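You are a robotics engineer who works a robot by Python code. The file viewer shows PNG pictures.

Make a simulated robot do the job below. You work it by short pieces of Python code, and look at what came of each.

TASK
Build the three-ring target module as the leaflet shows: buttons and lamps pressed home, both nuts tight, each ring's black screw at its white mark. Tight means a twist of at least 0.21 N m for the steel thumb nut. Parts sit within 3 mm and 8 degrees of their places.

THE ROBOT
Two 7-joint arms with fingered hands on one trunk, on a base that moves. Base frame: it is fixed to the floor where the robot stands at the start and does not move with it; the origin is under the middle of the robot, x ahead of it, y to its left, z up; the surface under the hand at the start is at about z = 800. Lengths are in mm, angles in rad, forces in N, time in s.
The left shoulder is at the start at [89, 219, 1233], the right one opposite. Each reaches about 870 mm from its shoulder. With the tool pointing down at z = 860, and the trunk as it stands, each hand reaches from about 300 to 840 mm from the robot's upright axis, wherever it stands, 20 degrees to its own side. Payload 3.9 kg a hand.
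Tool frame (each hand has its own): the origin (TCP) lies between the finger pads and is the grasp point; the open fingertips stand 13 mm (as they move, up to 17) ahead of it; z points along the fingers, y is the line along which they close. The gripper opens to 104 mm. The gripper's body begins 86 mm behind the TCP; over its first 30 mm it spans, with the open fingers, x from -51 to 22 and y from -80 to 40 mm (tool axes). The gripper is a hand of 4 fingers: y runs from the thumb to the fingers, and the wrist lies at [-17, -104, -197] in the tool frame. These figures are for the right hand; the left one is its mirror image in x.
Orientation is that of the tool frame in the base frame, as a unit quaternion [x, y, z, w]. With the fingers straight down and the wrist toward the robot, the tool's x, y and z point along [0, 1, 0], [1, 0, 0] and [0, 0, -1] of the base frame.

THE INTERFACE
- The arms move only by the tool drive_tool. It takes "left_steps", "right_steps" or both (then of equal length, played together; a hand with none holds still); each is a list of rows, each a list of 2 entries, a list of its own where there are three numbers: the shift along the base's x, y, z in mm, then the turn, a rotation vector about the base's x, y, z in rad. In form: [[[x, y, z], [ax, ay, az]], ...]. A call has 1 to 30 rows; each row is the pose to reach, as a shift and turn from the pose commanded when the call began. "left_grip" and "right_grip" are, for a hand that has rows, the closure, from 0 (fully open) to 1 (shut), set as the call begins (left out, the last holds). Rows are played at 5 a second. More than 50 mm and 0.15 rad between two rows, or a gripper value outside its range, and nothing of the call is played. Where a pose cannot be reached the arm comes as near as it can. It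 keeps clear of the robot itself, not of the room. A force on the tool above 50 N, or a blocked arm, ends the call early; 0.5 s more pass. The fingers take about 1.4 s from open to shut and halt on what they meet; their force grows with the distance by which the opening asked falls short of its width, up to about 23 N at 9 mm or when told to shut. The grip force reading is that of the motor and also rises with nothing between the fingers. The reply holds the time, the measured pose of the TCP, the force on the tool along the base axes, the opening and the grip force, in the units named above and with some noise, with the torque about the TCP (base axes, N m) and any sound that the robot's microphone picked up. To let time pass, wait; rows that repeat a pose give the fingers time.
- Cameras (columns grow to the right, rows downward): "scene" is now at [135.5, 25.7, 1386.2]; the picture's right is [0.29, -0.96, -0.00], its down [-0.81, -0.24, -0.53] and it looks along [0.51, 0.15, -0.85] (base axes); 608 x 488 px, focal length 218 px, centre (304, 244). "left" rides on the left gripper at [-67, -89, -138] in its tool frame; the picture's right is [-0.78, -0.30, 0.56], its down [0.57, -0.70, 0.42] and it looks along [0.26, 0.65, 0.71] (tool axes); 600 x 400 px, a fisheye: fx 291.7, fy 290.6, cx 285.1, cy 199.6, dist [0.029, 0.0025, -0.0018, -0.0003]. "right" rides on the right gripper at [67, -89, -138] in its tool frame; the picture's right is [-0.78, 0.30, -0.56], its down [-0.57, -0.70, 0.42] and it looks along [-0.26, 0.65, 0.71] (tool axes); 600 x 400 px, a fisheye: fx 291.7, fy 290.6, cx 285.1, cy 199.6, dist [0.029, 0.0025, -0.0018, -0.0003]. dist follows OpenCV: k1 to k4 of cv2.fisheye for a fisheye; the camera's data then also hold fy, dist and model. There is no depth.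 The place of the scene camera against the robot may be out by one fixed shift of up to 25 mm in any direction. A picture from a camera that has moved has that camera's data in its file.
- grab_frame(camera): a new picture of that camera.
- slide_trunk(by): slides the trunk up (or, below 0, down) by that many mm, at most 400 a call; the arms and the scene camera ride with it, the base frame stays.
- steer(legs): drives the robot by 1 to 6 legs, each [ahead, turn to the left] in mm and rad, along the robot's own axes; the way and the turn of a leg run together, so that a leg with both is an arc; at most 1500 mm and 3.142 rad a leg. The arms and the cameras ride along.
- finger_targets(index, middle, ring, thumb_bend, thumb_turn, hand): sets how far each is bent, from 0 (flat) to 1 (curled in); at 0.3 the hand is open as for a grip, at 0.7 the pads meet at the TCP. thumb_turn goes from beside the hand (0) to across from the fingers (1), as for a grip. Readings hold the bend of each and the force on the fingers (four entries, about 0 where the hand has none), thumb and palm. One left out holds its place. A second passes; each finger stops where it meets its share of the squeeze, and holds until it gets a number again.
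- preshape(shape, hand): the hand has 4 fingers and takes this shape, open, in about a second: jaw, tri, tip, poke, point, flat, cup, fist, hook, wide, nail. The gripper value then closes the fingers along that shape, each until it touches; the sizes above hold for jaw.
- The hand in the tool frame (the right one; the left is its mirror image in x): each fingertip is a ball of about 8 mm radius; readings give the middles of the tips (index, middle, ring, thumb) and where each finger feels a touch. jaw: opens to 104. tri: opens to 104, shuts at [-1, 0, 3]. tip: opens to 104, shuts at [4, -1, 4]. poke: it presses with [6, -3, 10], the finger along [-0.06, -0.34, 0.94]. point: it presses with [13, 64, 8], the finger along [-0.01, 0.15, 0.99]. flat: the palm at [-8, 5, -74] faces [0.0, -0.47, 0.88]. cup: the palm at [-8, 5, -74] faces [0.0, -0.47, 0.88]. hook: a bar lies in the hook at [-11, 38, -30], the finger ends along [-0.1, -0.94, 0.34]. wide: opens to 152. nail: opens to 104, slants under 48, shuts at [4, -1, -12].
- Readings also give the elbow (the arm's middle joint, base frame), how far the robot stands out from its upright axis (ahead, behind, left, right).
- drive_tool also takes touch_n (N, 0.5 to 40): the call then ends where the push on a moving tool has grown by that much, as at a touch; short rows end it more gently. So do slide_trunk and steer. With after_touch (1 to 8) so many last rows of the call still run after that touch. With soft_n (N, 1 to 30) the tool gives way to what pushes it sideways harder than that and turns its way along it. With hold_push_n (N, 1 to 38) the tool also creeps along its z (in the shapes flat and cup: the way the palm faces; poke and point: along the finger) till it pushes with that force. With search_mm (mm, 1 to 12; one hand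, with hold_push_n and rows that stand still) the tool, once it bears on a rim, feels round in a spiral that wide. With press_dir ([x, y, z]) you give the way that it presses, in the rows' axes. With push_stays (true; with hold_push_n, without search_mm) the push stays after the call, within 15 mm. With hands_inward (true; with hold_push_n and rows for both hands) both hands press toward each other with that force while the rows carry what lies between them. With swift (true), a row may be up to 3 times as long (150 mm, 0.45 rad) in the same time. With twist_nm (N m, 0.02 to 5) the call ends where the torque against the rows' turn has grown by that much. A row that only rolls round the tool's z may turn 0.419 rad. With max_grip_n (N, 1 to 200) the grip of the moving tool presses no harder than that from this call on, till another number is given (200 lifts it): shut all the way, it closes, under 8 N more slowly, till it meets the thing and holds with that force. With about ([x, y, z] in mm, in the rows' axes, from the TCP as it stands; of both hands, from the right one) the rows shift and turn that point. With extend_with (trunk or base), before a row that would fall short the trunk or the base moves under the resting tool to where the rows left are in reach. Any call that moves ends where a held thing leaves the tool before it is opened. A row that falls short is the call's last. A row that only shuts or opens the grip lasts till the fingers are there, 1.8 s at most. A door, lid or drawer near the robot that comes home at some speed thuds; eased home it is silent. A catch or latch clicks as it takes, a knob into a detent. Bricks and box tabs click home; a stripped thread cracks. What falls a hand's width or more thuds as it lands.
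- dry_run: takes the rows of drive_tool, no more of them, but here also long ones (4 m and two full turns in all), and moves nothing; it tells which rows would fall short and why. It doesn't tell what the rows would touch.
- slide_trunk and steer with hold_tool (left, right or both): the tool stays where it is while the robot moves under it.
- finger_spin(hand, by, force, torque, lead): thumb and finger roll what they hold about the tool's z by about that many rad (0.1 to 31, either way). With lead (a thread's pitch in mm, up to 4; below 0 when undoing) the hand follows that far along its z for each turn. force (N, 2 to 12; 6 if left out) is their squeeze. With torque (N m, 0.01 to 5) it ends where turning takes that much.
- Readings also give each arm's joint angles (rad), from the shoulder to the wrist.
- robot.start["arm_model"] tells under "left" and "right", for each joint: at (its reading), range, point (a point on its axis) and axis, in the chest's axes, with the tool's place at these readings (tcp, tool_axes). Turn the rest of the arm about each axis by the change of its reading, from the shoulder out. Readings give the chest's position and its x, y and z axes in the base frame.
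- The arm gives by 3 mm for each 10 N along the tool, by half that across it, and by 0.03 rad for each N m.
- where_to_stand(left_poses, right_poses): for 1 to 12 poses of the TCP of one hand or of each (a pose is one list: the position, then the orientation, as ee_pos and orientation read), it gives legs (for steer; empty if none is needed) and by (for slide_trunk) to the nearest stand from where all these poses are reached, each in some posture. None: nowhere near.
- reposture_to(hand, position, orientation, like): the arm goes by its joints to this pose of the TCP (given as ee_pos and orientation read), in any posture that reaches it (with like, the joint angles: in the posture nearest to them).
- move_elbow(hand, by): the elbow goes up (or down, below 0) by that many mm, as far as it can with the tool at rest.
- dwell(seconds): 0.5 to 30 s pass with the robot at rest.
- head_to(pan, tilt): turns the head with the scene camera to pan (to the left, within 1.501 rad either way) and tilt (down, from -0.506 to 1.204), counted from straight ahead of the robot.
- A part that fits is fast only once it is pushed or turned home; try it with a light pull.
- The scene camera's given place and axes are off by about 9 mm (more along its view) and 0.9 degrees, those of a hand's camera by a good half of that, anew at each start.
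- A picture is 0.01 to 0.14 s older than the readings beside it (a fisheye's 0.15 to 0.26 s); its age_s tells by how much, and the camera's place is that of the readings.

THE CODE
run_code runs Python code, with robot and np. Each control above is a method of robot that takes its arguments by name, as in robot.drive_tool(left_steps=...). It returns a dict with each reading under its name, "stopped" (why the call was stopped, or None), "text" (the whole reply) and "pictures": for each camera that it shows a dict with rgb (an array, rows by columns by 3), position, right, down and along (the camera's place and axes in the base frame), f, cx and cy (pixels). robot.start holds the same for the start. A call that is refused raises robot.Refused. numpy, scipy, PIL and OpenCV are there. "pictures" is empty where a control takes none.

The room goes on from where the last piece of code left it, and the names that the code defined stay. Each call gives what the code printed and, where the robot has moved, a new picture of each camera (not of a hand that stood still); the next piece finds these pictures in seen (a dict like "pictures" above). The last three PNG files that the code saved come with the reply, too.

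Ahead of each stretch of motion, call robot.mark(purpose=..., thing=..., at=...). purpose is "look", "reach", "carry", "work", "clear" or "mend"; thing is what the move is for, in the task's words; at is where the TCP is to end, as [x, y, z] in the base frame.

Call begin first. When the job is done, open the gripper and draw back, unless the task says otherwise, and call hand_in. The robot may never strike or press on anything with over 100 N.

Request:
begin()

```text
The code runs in /workdir/runs/start0.
t: 0.0
left_ee_pos: [562.6, 42.3, 1130.6]
left_orientation: [0.707, 0.707, 0.0, 0.001]
left_ft_force: [-0.5, -0.3, 0.2]
left_torque: [0.05, 0.0, -0.01]
left_finger_gap: 103.7
left_finger_force: 0.0
left_shape: jaw
left_bend: [0.3, 0.3, 0.3, 0.3, 0.98]
left_finger forces: [0.0, 0.0, 0.1, 0.0, 0.1, 0.0]
left_fingertips: [[-12.3, 59.1, 2.7], [11.6, 60.5, 3.8], [35.3, 60.0, 0.2], [-0.6, -60.0, 0.6]]
left_joint angles: [1.236, 0.866, -0.916, 2.091, 0.942, -1.689, 1.321]
left_elbow: [337.8, 369.2, 1210.6]
right_ee_pos: [466.5, -387.5, 1024.5]
right_orientation: [0.708, 0.706, 0.0, 0.0]
right_ft_force: [-0.3, 0.7, -0.1]
right_torque: [0.01, -0.02, -0.01]
right_finger_gap: 103.5
right_finger_force: 0.1
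right_shape: jaw
right_bend: [0.3, 0.3, 0.3, 0.3, 0.98]
right_finger forces: [0.1, 0.0, 0.0, 0.0, 0.0, 0.0]
right_fingertips: [[12.1, 59.3, 2.7], [-11.0, 59.5, 4.3], [-35.8, 58.6, 0.0], [0.4, -60.1, 1.0]]
right_joint angles: [-0.005, 2.532, -0.641, 2.292, 0.414, -0.009, 1.874]
right_elbow: [94.6, -404.5, 1444.3]
trunk travel left (down, up): [-673.0, 267.0]
robot x, y, heading: [1.3, 3.3, 0.002]
stands out: [640.0, 235.0, 437.0, 487.0]
chest position: [1.2, -0.0, 1219.5]
chest axes: [[1.0, 0.0, -0.0002], [0.0, 1.0, 0.0001], [0.0002, -0.0001, 1.0]]
head pan, tilt: [0.291, 1.011]
at 0 s; pictures: scene, right, left
```

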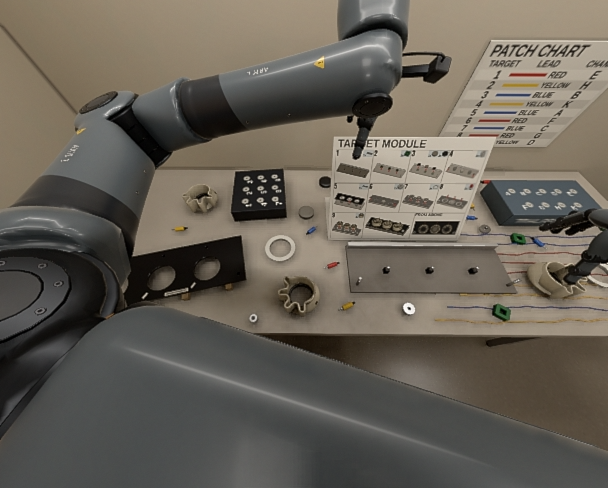

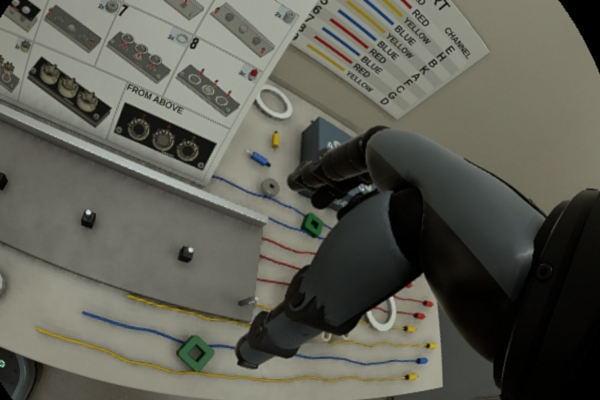

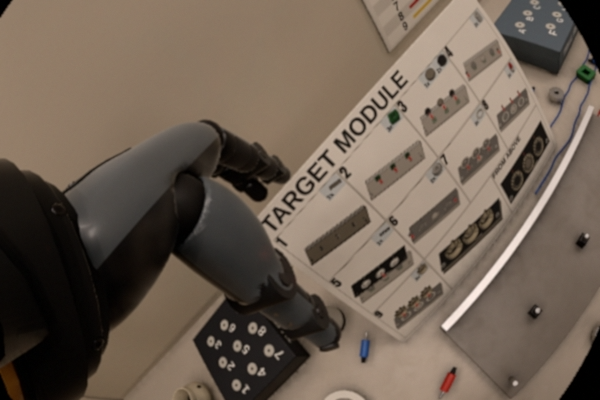

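```python
from PIL import Image
import cv2, os
print(robot.start.keys())
P=robot.start['pictures']
for k,v in P.items():
    print(k,{a:(b if a!='rgb' else b.shape) for a,b in v.items()})
def crop(img,box,s,name):
    im=Image.fromarray(img).crop(box); im=im.resize((int(im.width*s),int(im.height*s)),Image.LANCZOS); im.save(name); return im
crop(P['scene']['rgb'],(320,125,500,250),7,'a.png')
crop(P['left']['rgb'],(250,0,600,350),3.5,'b.png')
crop(P['right']['rgb'],(0,0,320,200),4,'c.png')
print(robot.start['arm_model'])
```

```text
dict_keys(['stopped', 'text', 't', 'left_ee_pos', 'left_orientation', 'left_ft_force', 'left_torque', 'left_finger_gap', 'left_finger_force', 'left_shape', 'left_bend', 'left_finger forces', 'left_fingertips', 'left_joint angles', 'left_elbow', 'right_ee_pos', 'right_orientation', 'right_ft_force', 'right_torque', 'right_finger_gap', 'right_finger_force', 'right_shape', 'right_bend', 'right_finger forces', 'right_fingertips', 'right_joint angles', 'right_elbow', 'trunk travel left (down, up)', 'robot x, y, heading', 'stands out', 'chest position', 'chest axes', 'head pan, tilt', 'pictures', 'arm_model'])
scene {'position': array([ 135.5,   25.7, 1386.2]), 'right': array([ 2.873e-01, -9.578e-01, -1.000e-04]), 'down': array([-0.8116, -0.2434, -0.5311]), 'along': array([ 0.5087,  0.1527, -0.8473]), 'f': 217.8, 'cx': 304.0, 'cy': 244.0, 'age_s': 0.039, 'rgb': (488, 608, 3)}
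right {'position': array([ 377.1, -321.7, 1163.8]), 'right': array([ 0.2953, -0.777 ,  0.5559]), 'down': array([-0.7019, -0.5712, -0.4256]), 'along': array([ 0.6482, -0.2645, -0.714 ]), 'f': 291.7, 'cx': 285.1, 'cy': 199.6, 'fy': 290.6, 'dist': array([ 0.029 ,  0.0025, -0.0018, -0.0003]), 'model': 'fisheye', 'age_s': 0.242, 'rgb': (400, 600, 3)}
left {'position': array([ 473.1,  -24.9, 1269.2]), 'right': array([-0.2967, -0.776 , -0.5566]), 'down': array([-0.7007,  0.573 , -0.4252]), 'along': array([ 0.6488,  0.2639, -0.7137]), 'f': 291.7, 'cx': 285.1, 'cy': 199.6, 'fy': 290.6, 'dist': array([ 0.029 ,  0.0025, -0.0018, -0.0003]), 'model': 'fisheye', 'age_s': 0.235, 'rgb': (400, 600, 3)}
{'left': {'at': [1.23587, 0.86481, -0.917, 2.09143, 0.94178, -1.68896, 1.32156], 'range': [[-1.15192, 2.96706], [-0.40143, 2.56563], [-2.56563, 2.56563], [0.03491, 2.51327], [-2.86234, 2.86234], [-2.00713, 2.00713], [-3.00197, 3.00197]], 'point': [[69.8, 153.6, 0.1], [89.2, 219.1, 13.2], [158.4, 270.6, 4.0], [337.8, 367.8, -11.2], [380.9, 266.7, 15.6], [457.5, 58.9, 107.6], [490.6, 58.9, 63.7]], 'axis': [[0.0, -0.9554, -0.2954], [0.3285, -0.279, 0.9024], [-0.7978, -0.5934, 0.1069], [0.0468, -0.2377, -0.9702], [-0.1247, 0.9623, -0.2418], [-0.7739, -0.2468, -0.5833], [-0.6019, 0.0001, 0.7985]], 'slides': [False, False, False, False, False, False, False], 'tcp': [561.9, 42.1, -89.0], 'tool_axes': [[-0.0001, 1.0, -0.0002], [1.0, 0.0001, 0.0002], [0.0002, -0.0002, -1.0]]}, 'right': {'at': [-0.00489, 2.533, -0.63966, 2.29074, 0.41399, -0.00925, 1.87483], 'range': [[-1.15192, 2.96706], [-0.40143, 2.56563], [-2.56563, 2.56563], [0.03491, 2.51327], [-2.86234, 2.86234], [-2.00713, 2.00713], [-3.00197, 3.00197]], 'point': [[69.8, -153.4, 0.1], [69.7, -222.9, 0.1], [70.0, -272.5, 71.3], [94.4, -402.9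, 227.1], [175.5, -424.5, 151.4], [361.4, -404.3, 1.2], [394.5, -404.3, -42.7]], 'axis': [[0.0, -0.9553, 0.2956], [-1.0, 0.0015, 0.0046], [0.0029, -0.5716, 0.8205], [0.6, 0.6574, 0.4558], [0.5995, 0.0078, -0.8004], [0.7624, 0.2988, 0.574], [0.6017, -0.0011, -0.7987]], 'slides': [False, False, False, False, False, False, False], 'tcp': [465.8, -387.7, -195.3], 'tool_axes': [[0.0012, 1.0, -0.0004], [1.0, -0.0012, -0.0001], [-0.0001, -0.0004, -1.0]]}}
at 0 s; pictures: a.png, b.png, c.png
```

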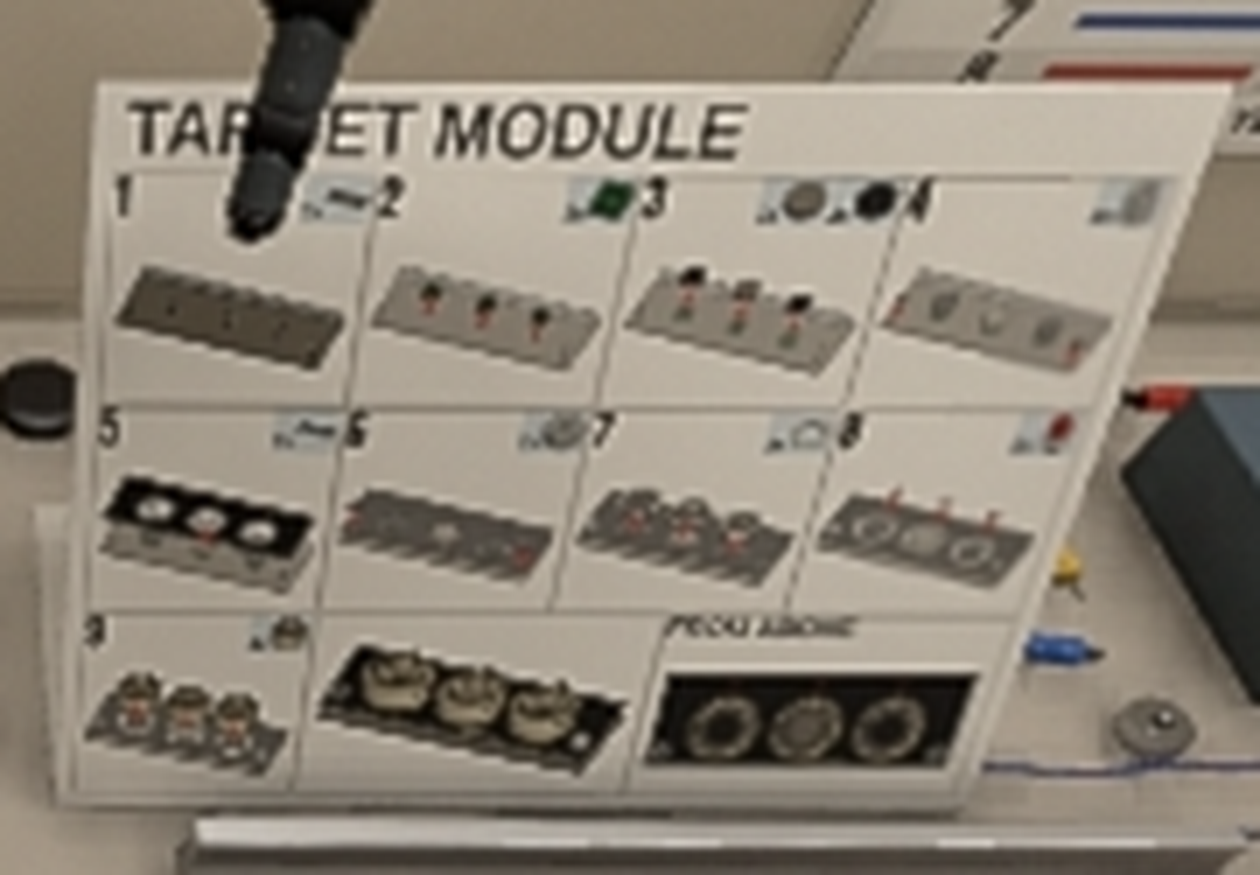

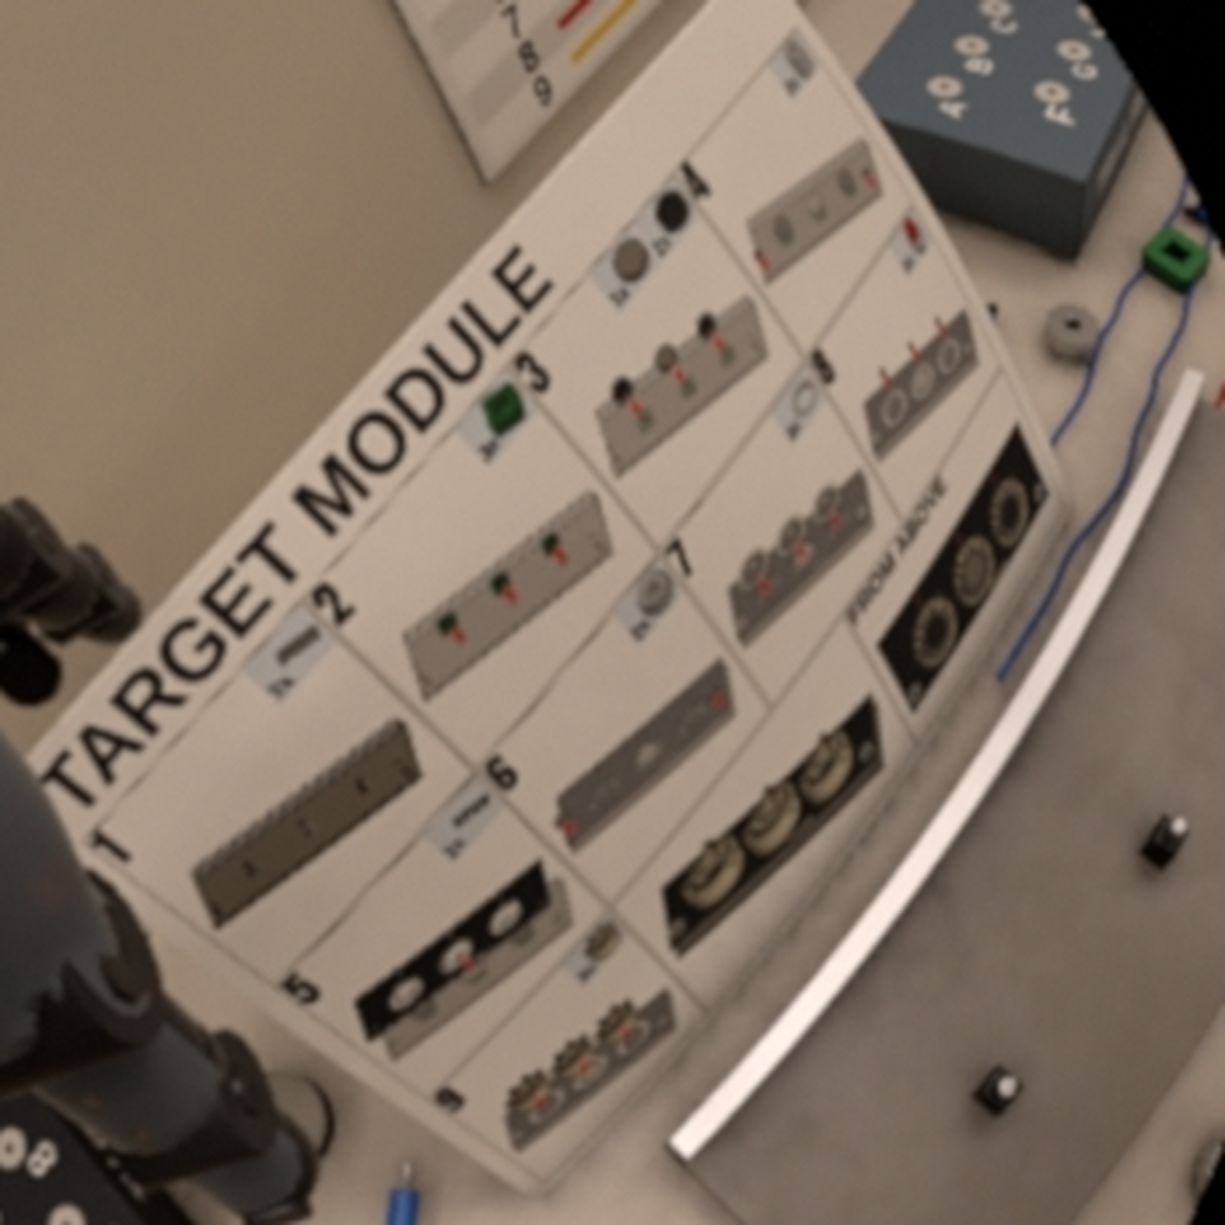

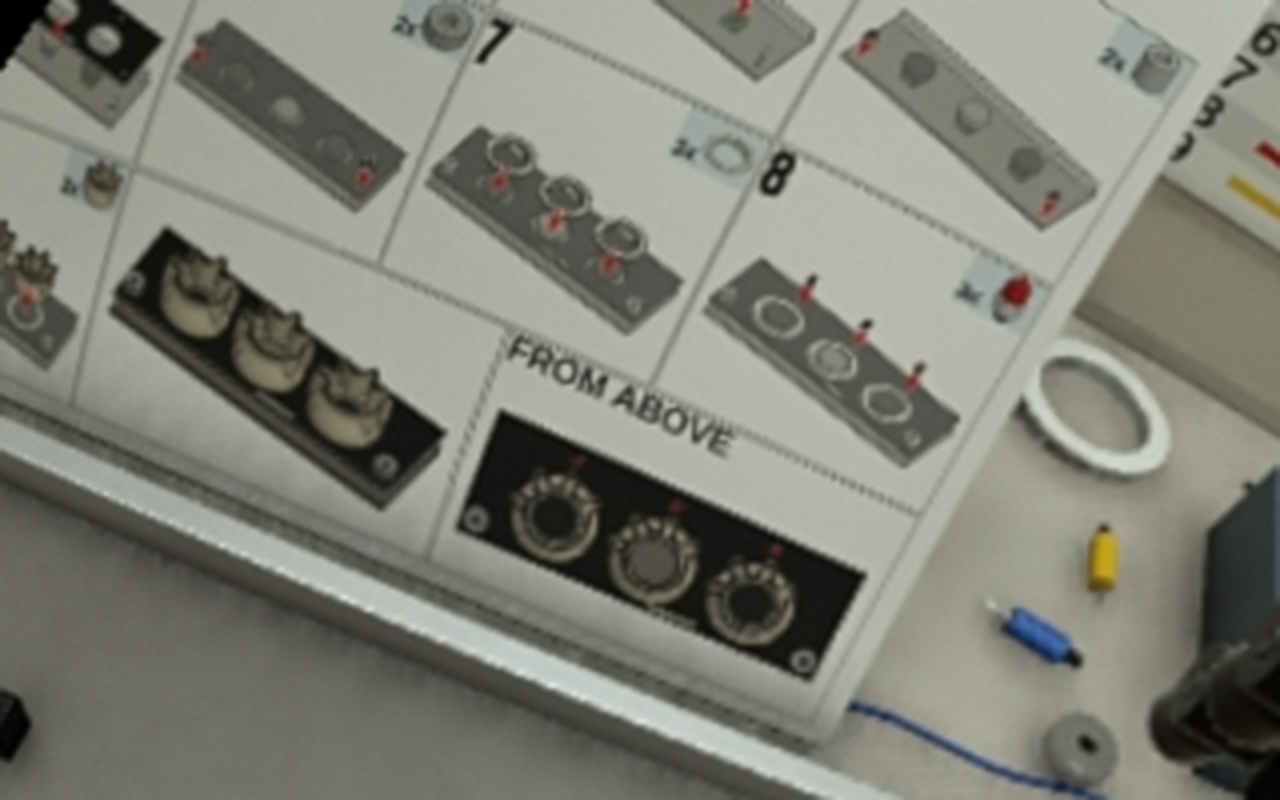

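```python
def avg(cam,n=6):
    fr=[robot.grab_frame(camera=cam) for _ in range(n)]
    p=dict(fr[-1]['pictures'][cam]); p['rgb']=np.mean([f['pictures'][cam]['rgb'].astype(float) for f in fr],0).round().astype(np.uint8)
    return p
r=robot.grab_frame(camera='scene'); print(r.keys(), r['text'][:300])
S0=avg('scene',8)
crop(S0['rgb'],(110,150,360,345),5,'a.png')
crop(S0['rgb'],(330,160,608,350),5,'b.png')
R0=avg('right',6)
crop(R0['rgb'],(0,60,460,400),3,'c.png')
```

```text
dict_keys(['stopped', 'text', 'taken', 'pictures']) taken
at 0 s; pictures: a.png, b.png, c.png
```

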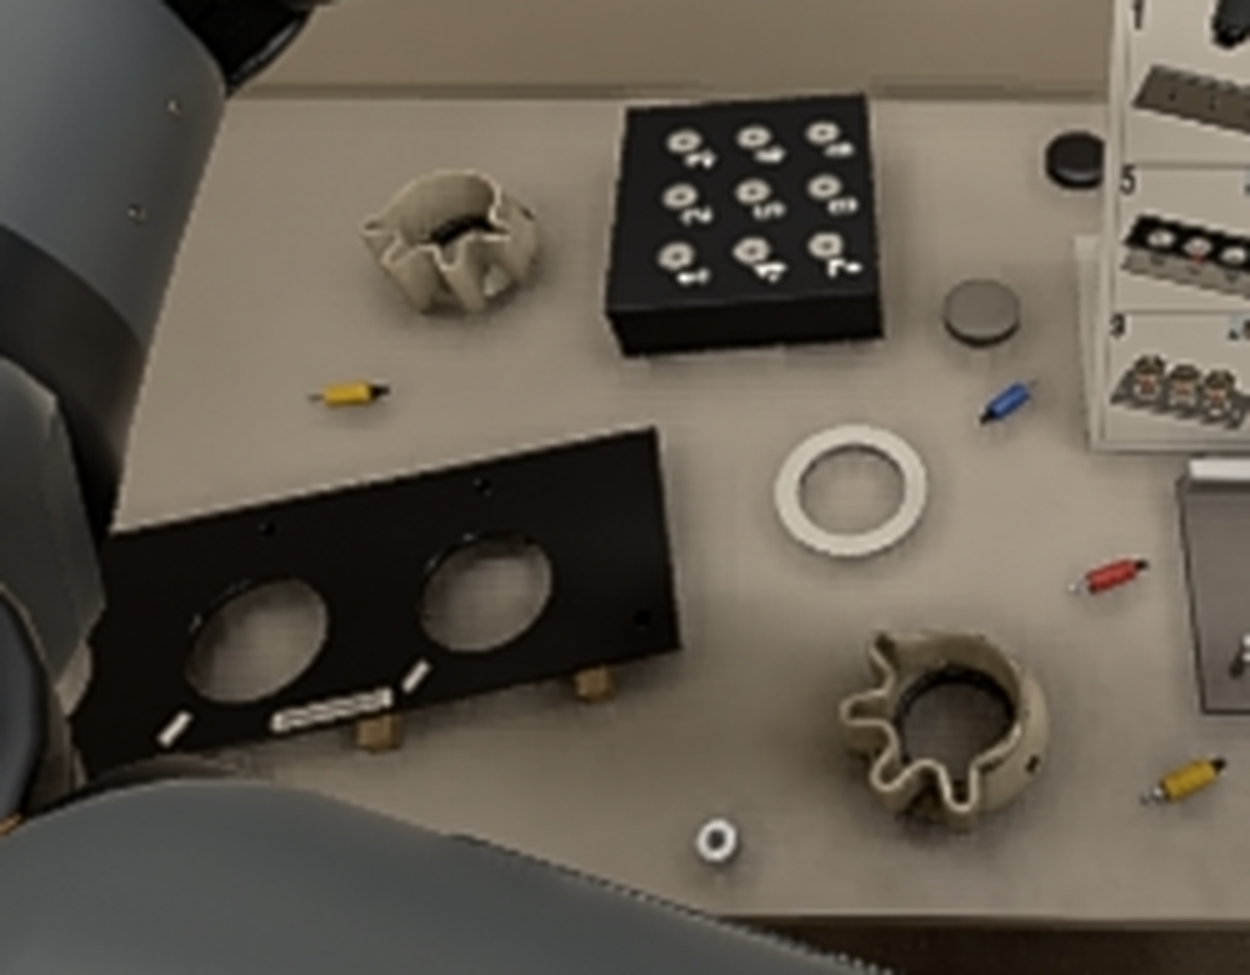

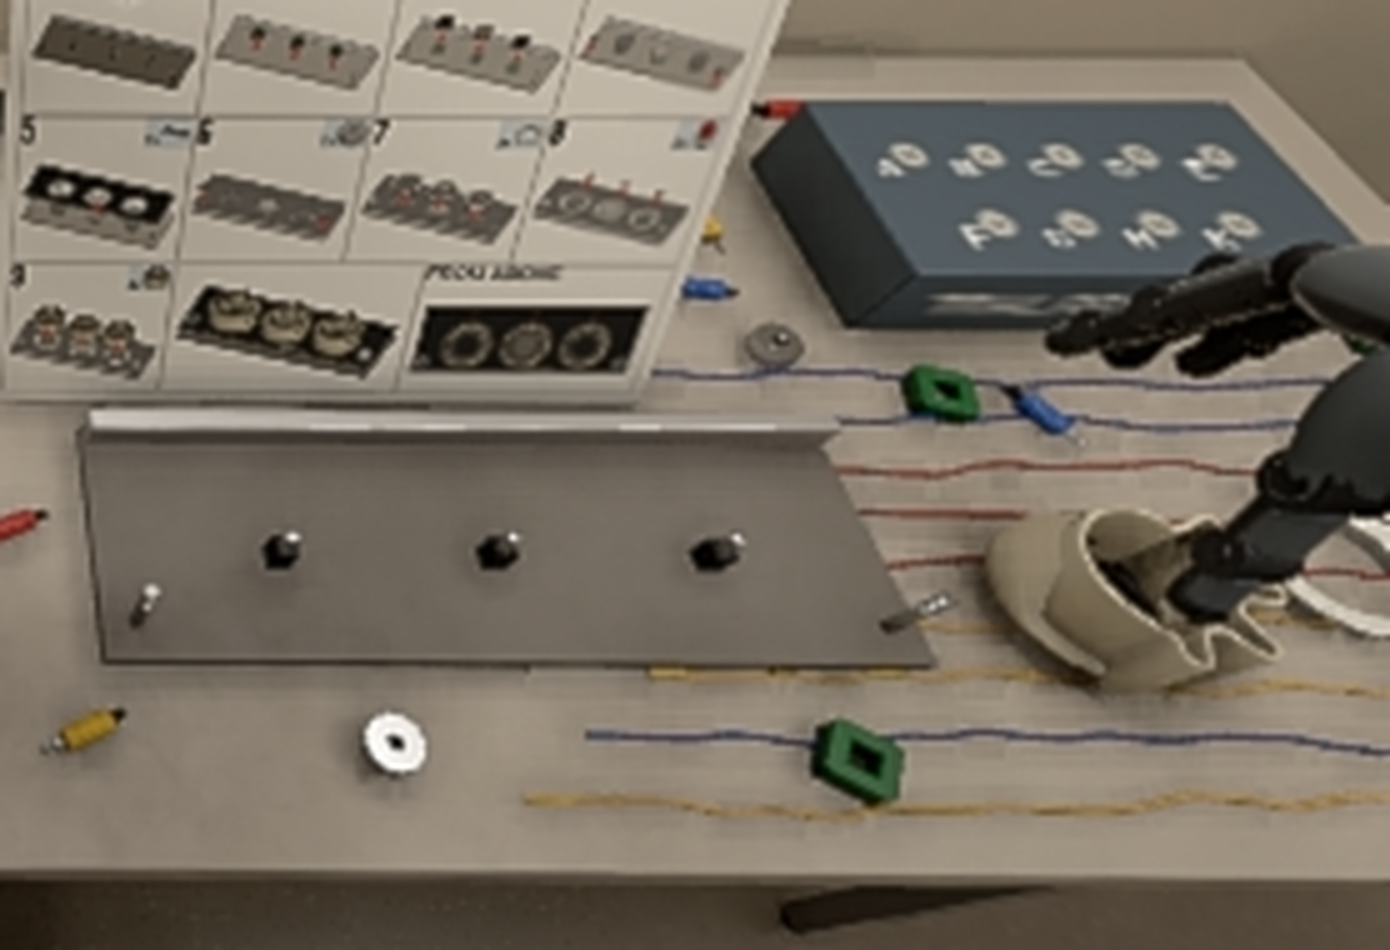

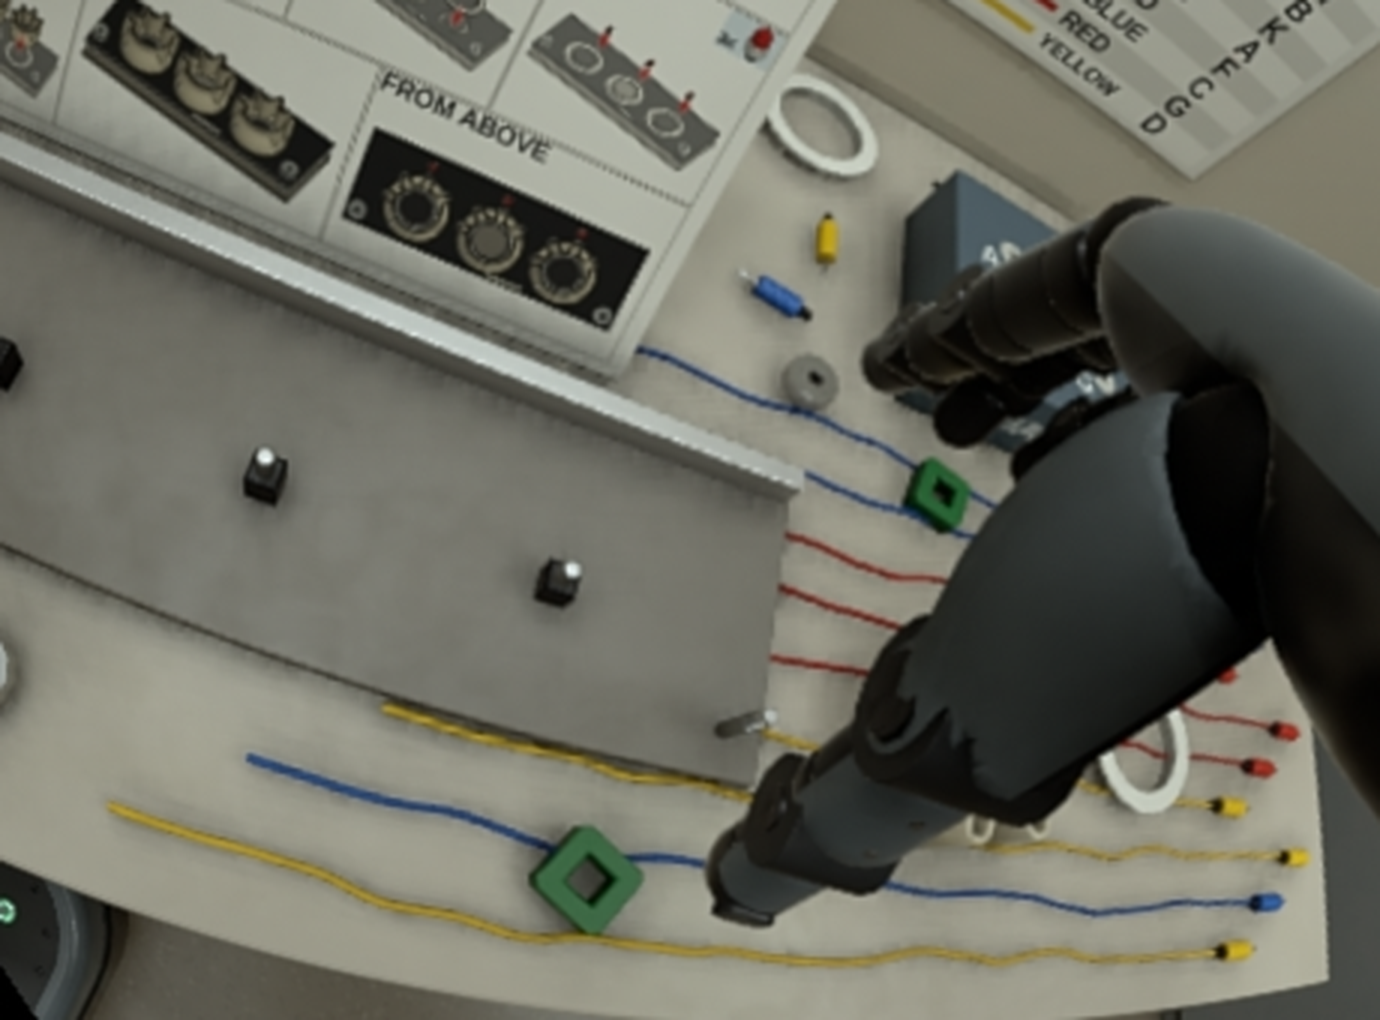

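```python
from scipy.spatial.transform import Rotation as Rot
from PIL import ImageDraw
np.set_printoptions(precision=3,suppress=True,linewidth=160)
def camR(p): return np.array([p['right'],p['down'],p['along']]).T
def ray(p,u,v):
    if p.get('model')=='fisheye':
        x=(u-p['cx'])/p['f']; y=(v-p['cy'])/p['fy']; td=np.hypot(x,y); th=td; k=p['dist']
        for _ in range(12): th=td/(1+k[0]*th**2+k[1]*th**4+k[2]*th**6+k[3]*th**8)
        d=np.array([x/td*np.sin(th),y/td*np.sin(th),np.cos(th)]) if td>1e-9 else np.array([0,0,1.])
    else:
        d=np.array([(u-p['cx'])/p['f'],(v-p['cy'])/p['f'],1.]); d/=np.linalg.norm(d)
    return camR(p)@d
def hit(p,u,v,z):
    d=ray(p,u,v); o=np.array(p['position']); return o+d*(z-o[2])/d[2]
def proj(p,X):
    X=np.asarray(X,float); c=(X-np.array(p['position']))@camR(p)
    if p.get('model')=='fisheye':
        r=np.hypot(c[...,0],c[...,1])+1e-9; th=np.arctan2(r,c[...,2]); k=p['dist']
        td=th*(1+k[0]*th**2+k[1]*th**4+k[2]*th**6+k[3]*th**8)
        return np.stack([p['cx']+p['f']*td*c[...,0]/r,p['cy']+p['fy']*td*c[...,1]/r],-1)
    z=np.maximum(c[...,2],1e-3)
    return np.stack([p['cx']+p['f']*c[...,0]/z,p['cy']+p['f']*c[...,1]/z],-1)
def ortho(p,xr,yr,z,s,name=None,grid=50):
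    # picture up = +x, picture right = -y
    xs=np.arange(xr[1],xr[0],-1/s); ys=np.arange(yr[1],yr[0],-1/s)
    Y,X=np.meshgrid(ys,xs); uv=proj(p,np.stack([X,Y,np.full_like(X,z)],-1)).astype(np.float32)
    im=cv2.remap(p['rgb'],uv[...,0],uv[...,1],cv2.INTER_CUBIC)
    I=Image.fromarray(im); d=ImageDraw.Draw(I)
    if grid:
        for x in np.arange(np.ceil(xr[0]/grid)*grid,xr[1],grid):
            d.text((2,(xr[1]-x)*s-5),'%g'%x,fill=(0,255,255))
            for y in np.arange(np.ceil(yr[0]/grid)*grid,yr[1],grid):
                a,b=(yr[1]-y)*s,(xr[1]-x)*s; d.line([a-3,b,a+3,b],fill=(0,255,255)); d.line([a,b-3,a,b+3],fill=(0,255,255))
        for y in np.arange(np.ceil(yr[0]/grid)*grid,yr[1],grid): d.text(((yr[1]-y)*s-8,2),'%g'%y,fill=(0,255,255))
    if name: I.save(name)
    return I
def tri(obs):
    A=np.zeros((3,3)); b=np.zeros(3)
    for p,u,v in obs:
        d=ray(p,u,v); M=np.eye(3)-np.outer(d,d); A+=M; b+=M@np.array(p['position'])
    X=np.linalg.solve(A,b); return X,[ (proj(p,X)-[u,v]).round(1) for p,u,v in obs]
L0=avg('left',6)
ortho(S0,(150,1000),(-750,800),800,1,'a.png')
ortho(R0,(250,1000),(-900,0),800,1.4,'b.png')
ortho(L0,(300,1000),(-400,450),800,1.4,'c.png')
```

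```text
at 0 s; pictures: a.png, b.png, c.png
```

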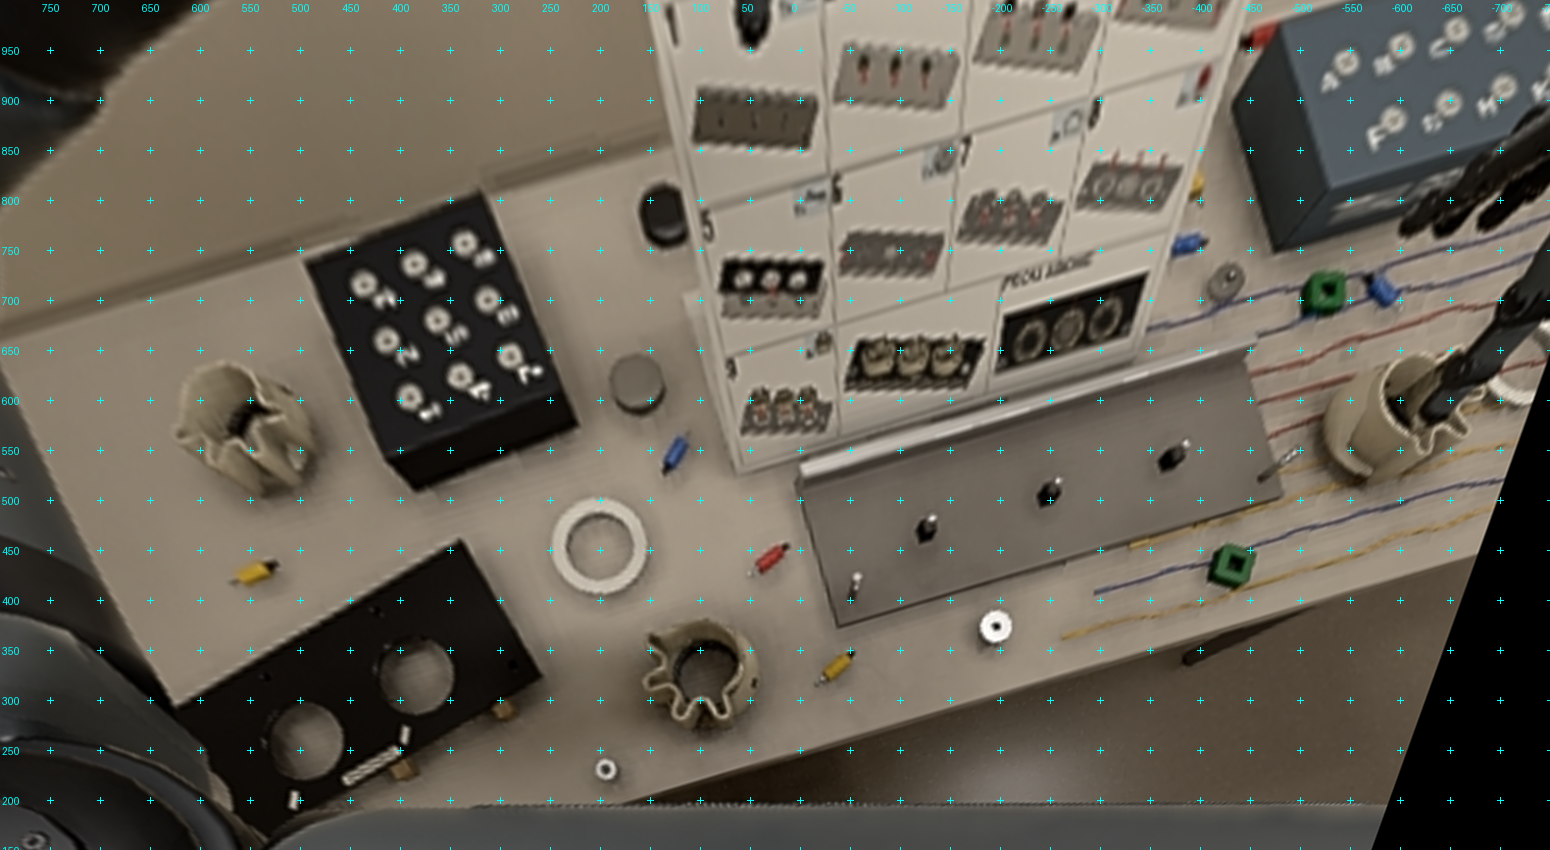

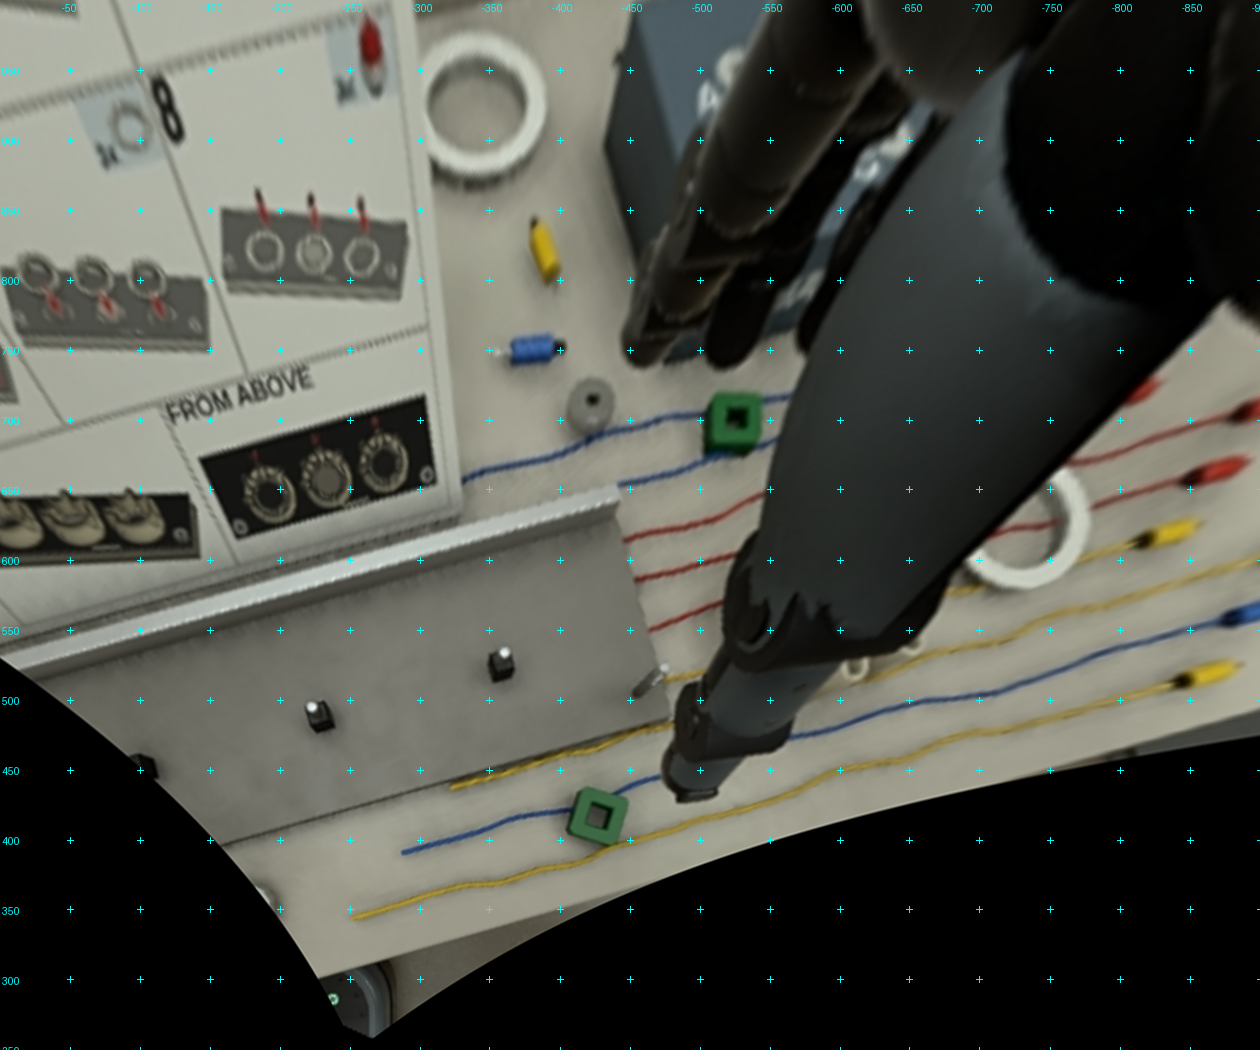

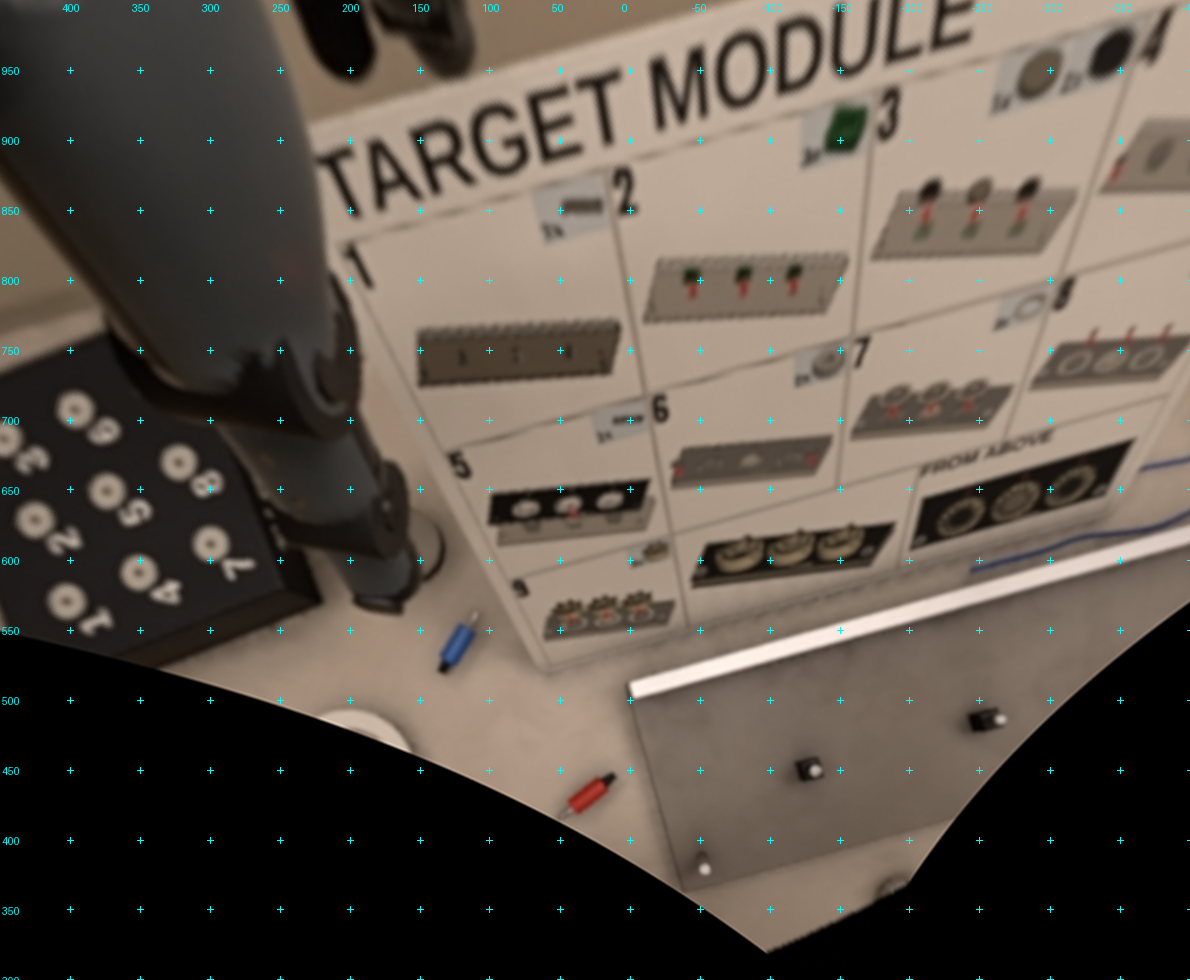

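```python
robot.mark(purpose='look',thing='parts on the right of the table',at=[466,-387,1024])
r=robot.head_to(pan=-0.6,tilt=0.8)
print(r['text'][:200])
S1=avg('scene',6)
crop(S1['rgb'],(100,100,500,400),3.5,'a.png')
ortho(S1,(250,1200),(-1200,0),800,1.2,'b.png')
```

```text
t: 1.6
left_ee_pos: [562.6, 42.3, 1130.6]
left_orientation: [0.707, 0.707, 0.0, 0.001]
left_ft_force: [-0.5, 0.1, 0.0]
left_torque: [0.0, 0.01, 0.02]
left_finger_gap: 103.7
left_finger_force: 0.1
left
at 2 s; pictures: scene, a.png, b.png
```

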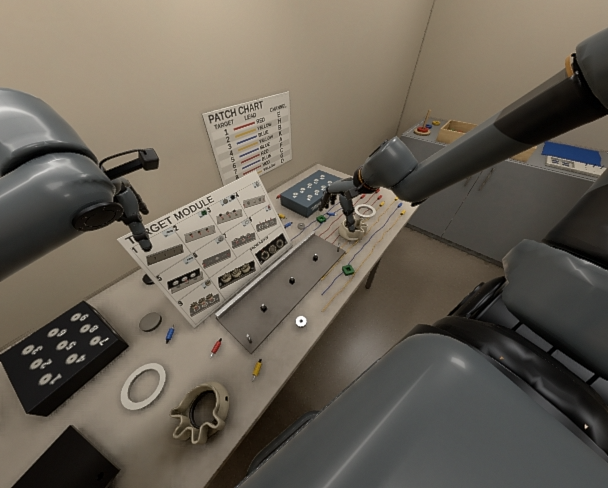

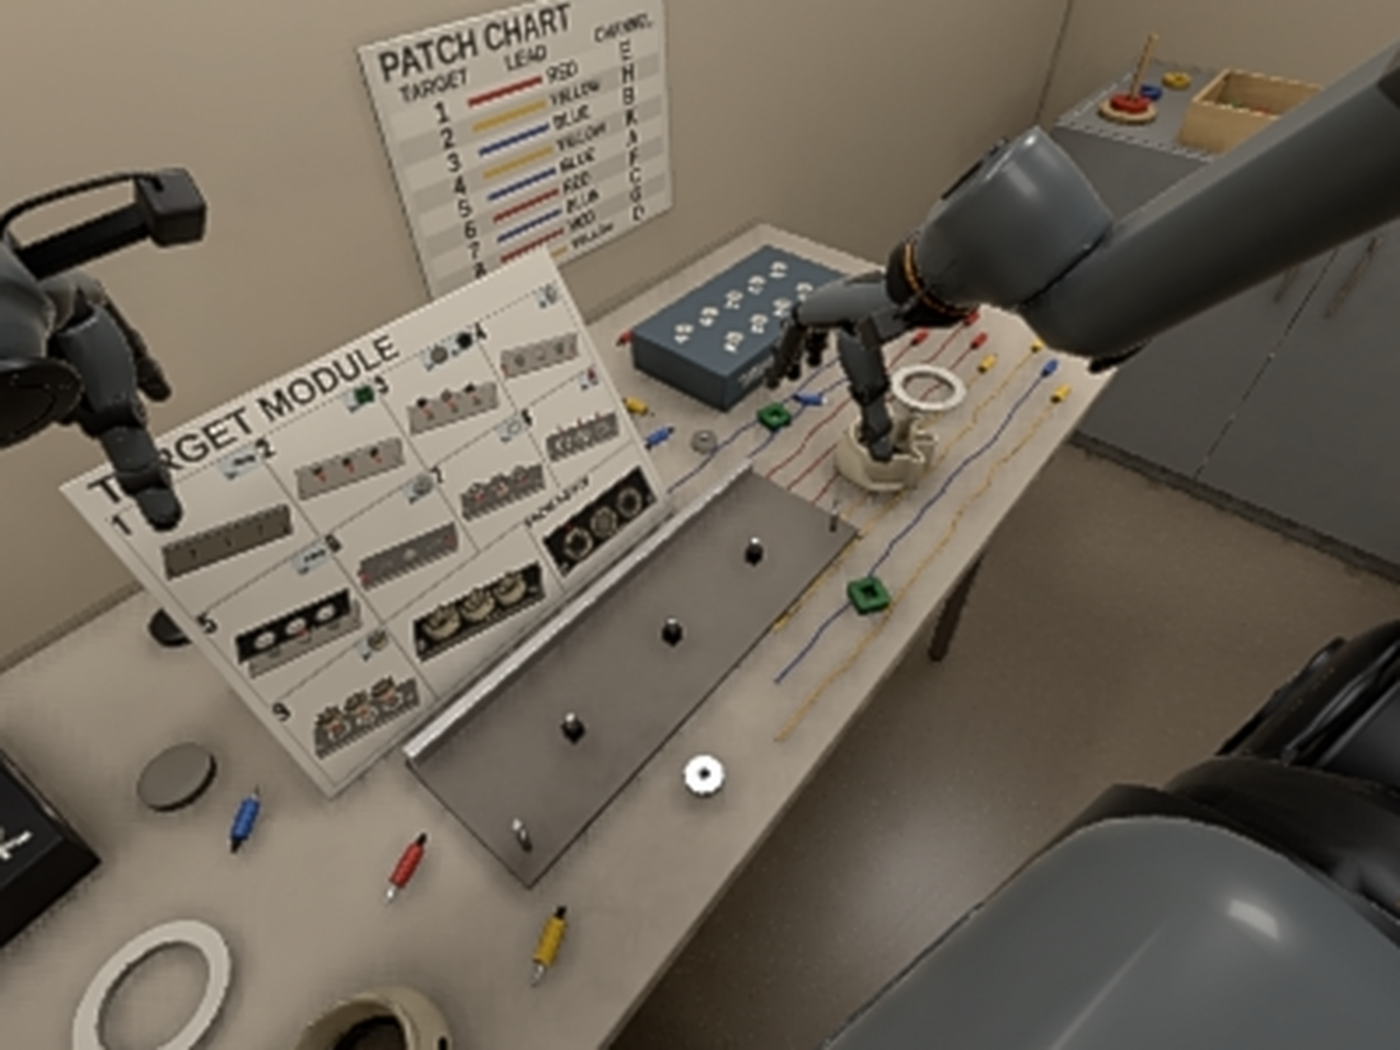

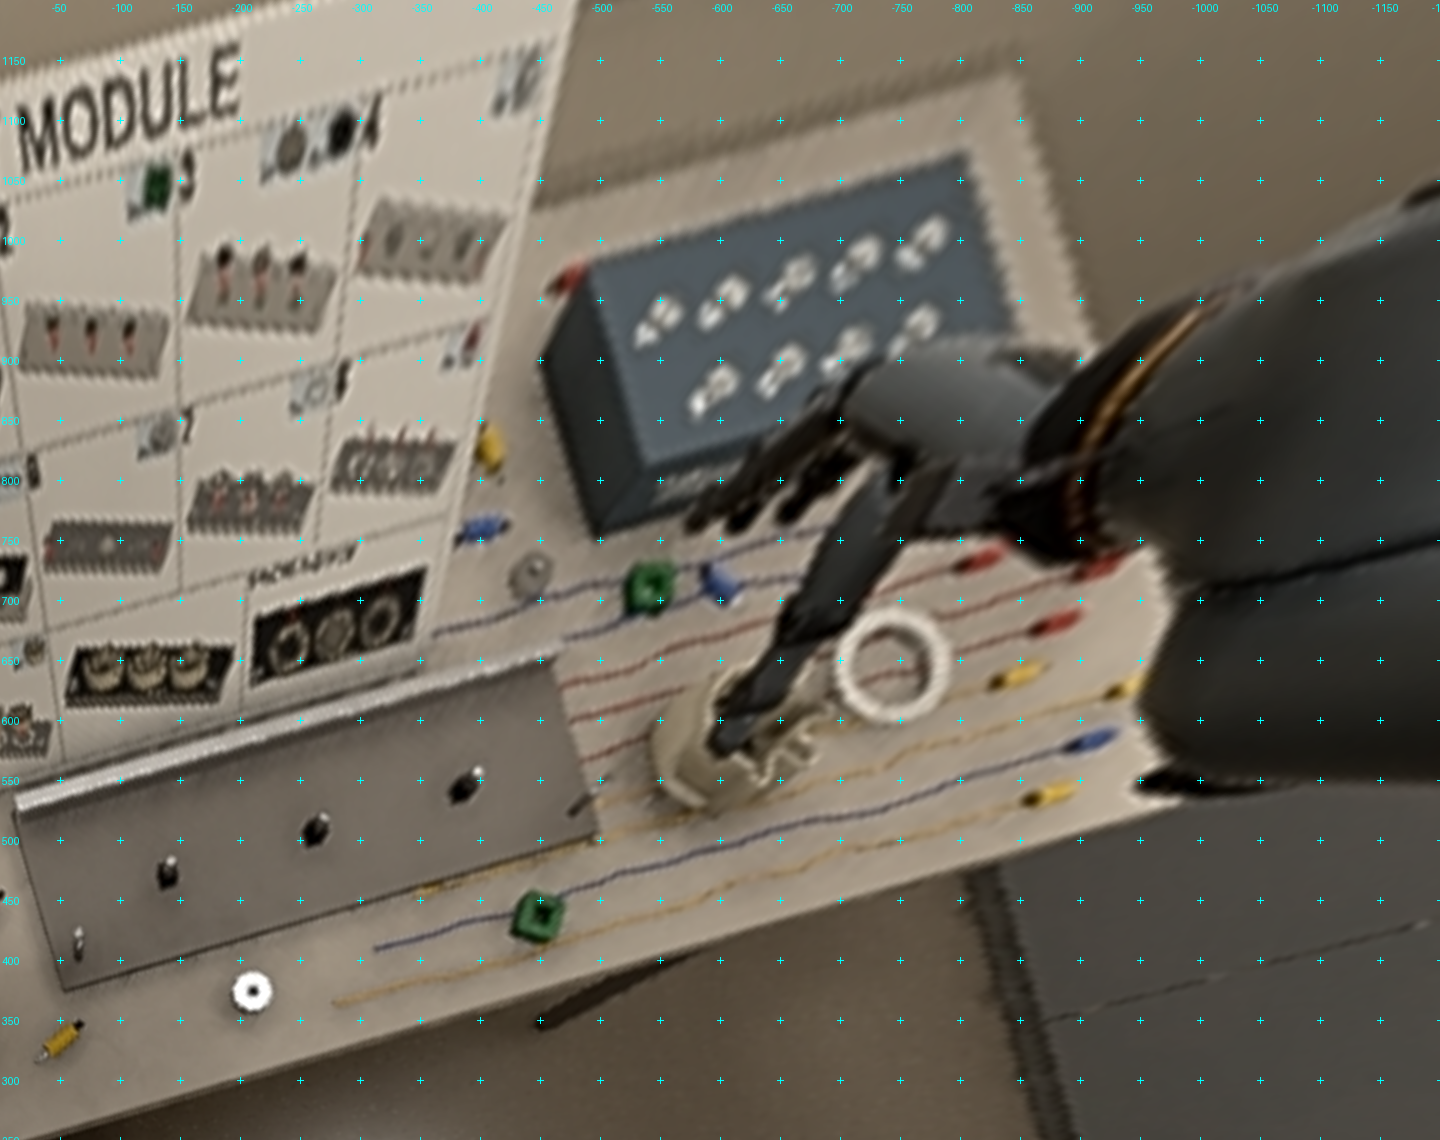

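```python
robot.mark(purpose='look',thing='parts on the left of the table',at=[563,42,1131])
r=robot.head_to(pan=1.0,tilt=0.95)
S2=avg('scene',6)
crop(S2['rgb'],(100,60,608,400),2.8,'a.png')
print(tri([(S0,334,137),(S1,117.5,239)]))
print(tri([(S0,496,137),(S1,258,173),(L0,474,-8)][:2]))
print(tri([(S0,328,240),(S1,195,328),(L0,404,341)]))
print(tri([(S0,457,240),(S1,291,243),(R0,206,186)]))
print(tri([(S0,334,137),(S1,117.5,239),(L0,258,216)]))
print(S0['position'],S1['position'],S2['position'])
```

```text
(array([776.99 , 120.81 , 988.737]), [array([-0. ,  0.1]), array([-0. , -0.1])])
(array([ 899.34 , -356.439,  992.901]), [array([0.2, 2.6]), array([-1.5, -1.4])])
(array([520.671,  56.184, 805.365]), [array([1.6, 0.4]), array([-3.2,  2.1]), array([ 1.8, -1.8])])
(array([ 625.348, -330.667,  823.857]), [array([3.4, 0.1]), array([-1.1,  3.1]), array([ 2.7, -3.5])])
(array([ 690.056,  101.366, 1041.606]), [array([2.3, 0.8]), array([-1.5,  2. ]), array([-3.7, -1.7])])
[ 135.5   25.7 1386.2] [ 138.4  -60.3 1406.9] [ 101.5   79.9 1392. ]
at 4 s; pictures: scene, a.png
```

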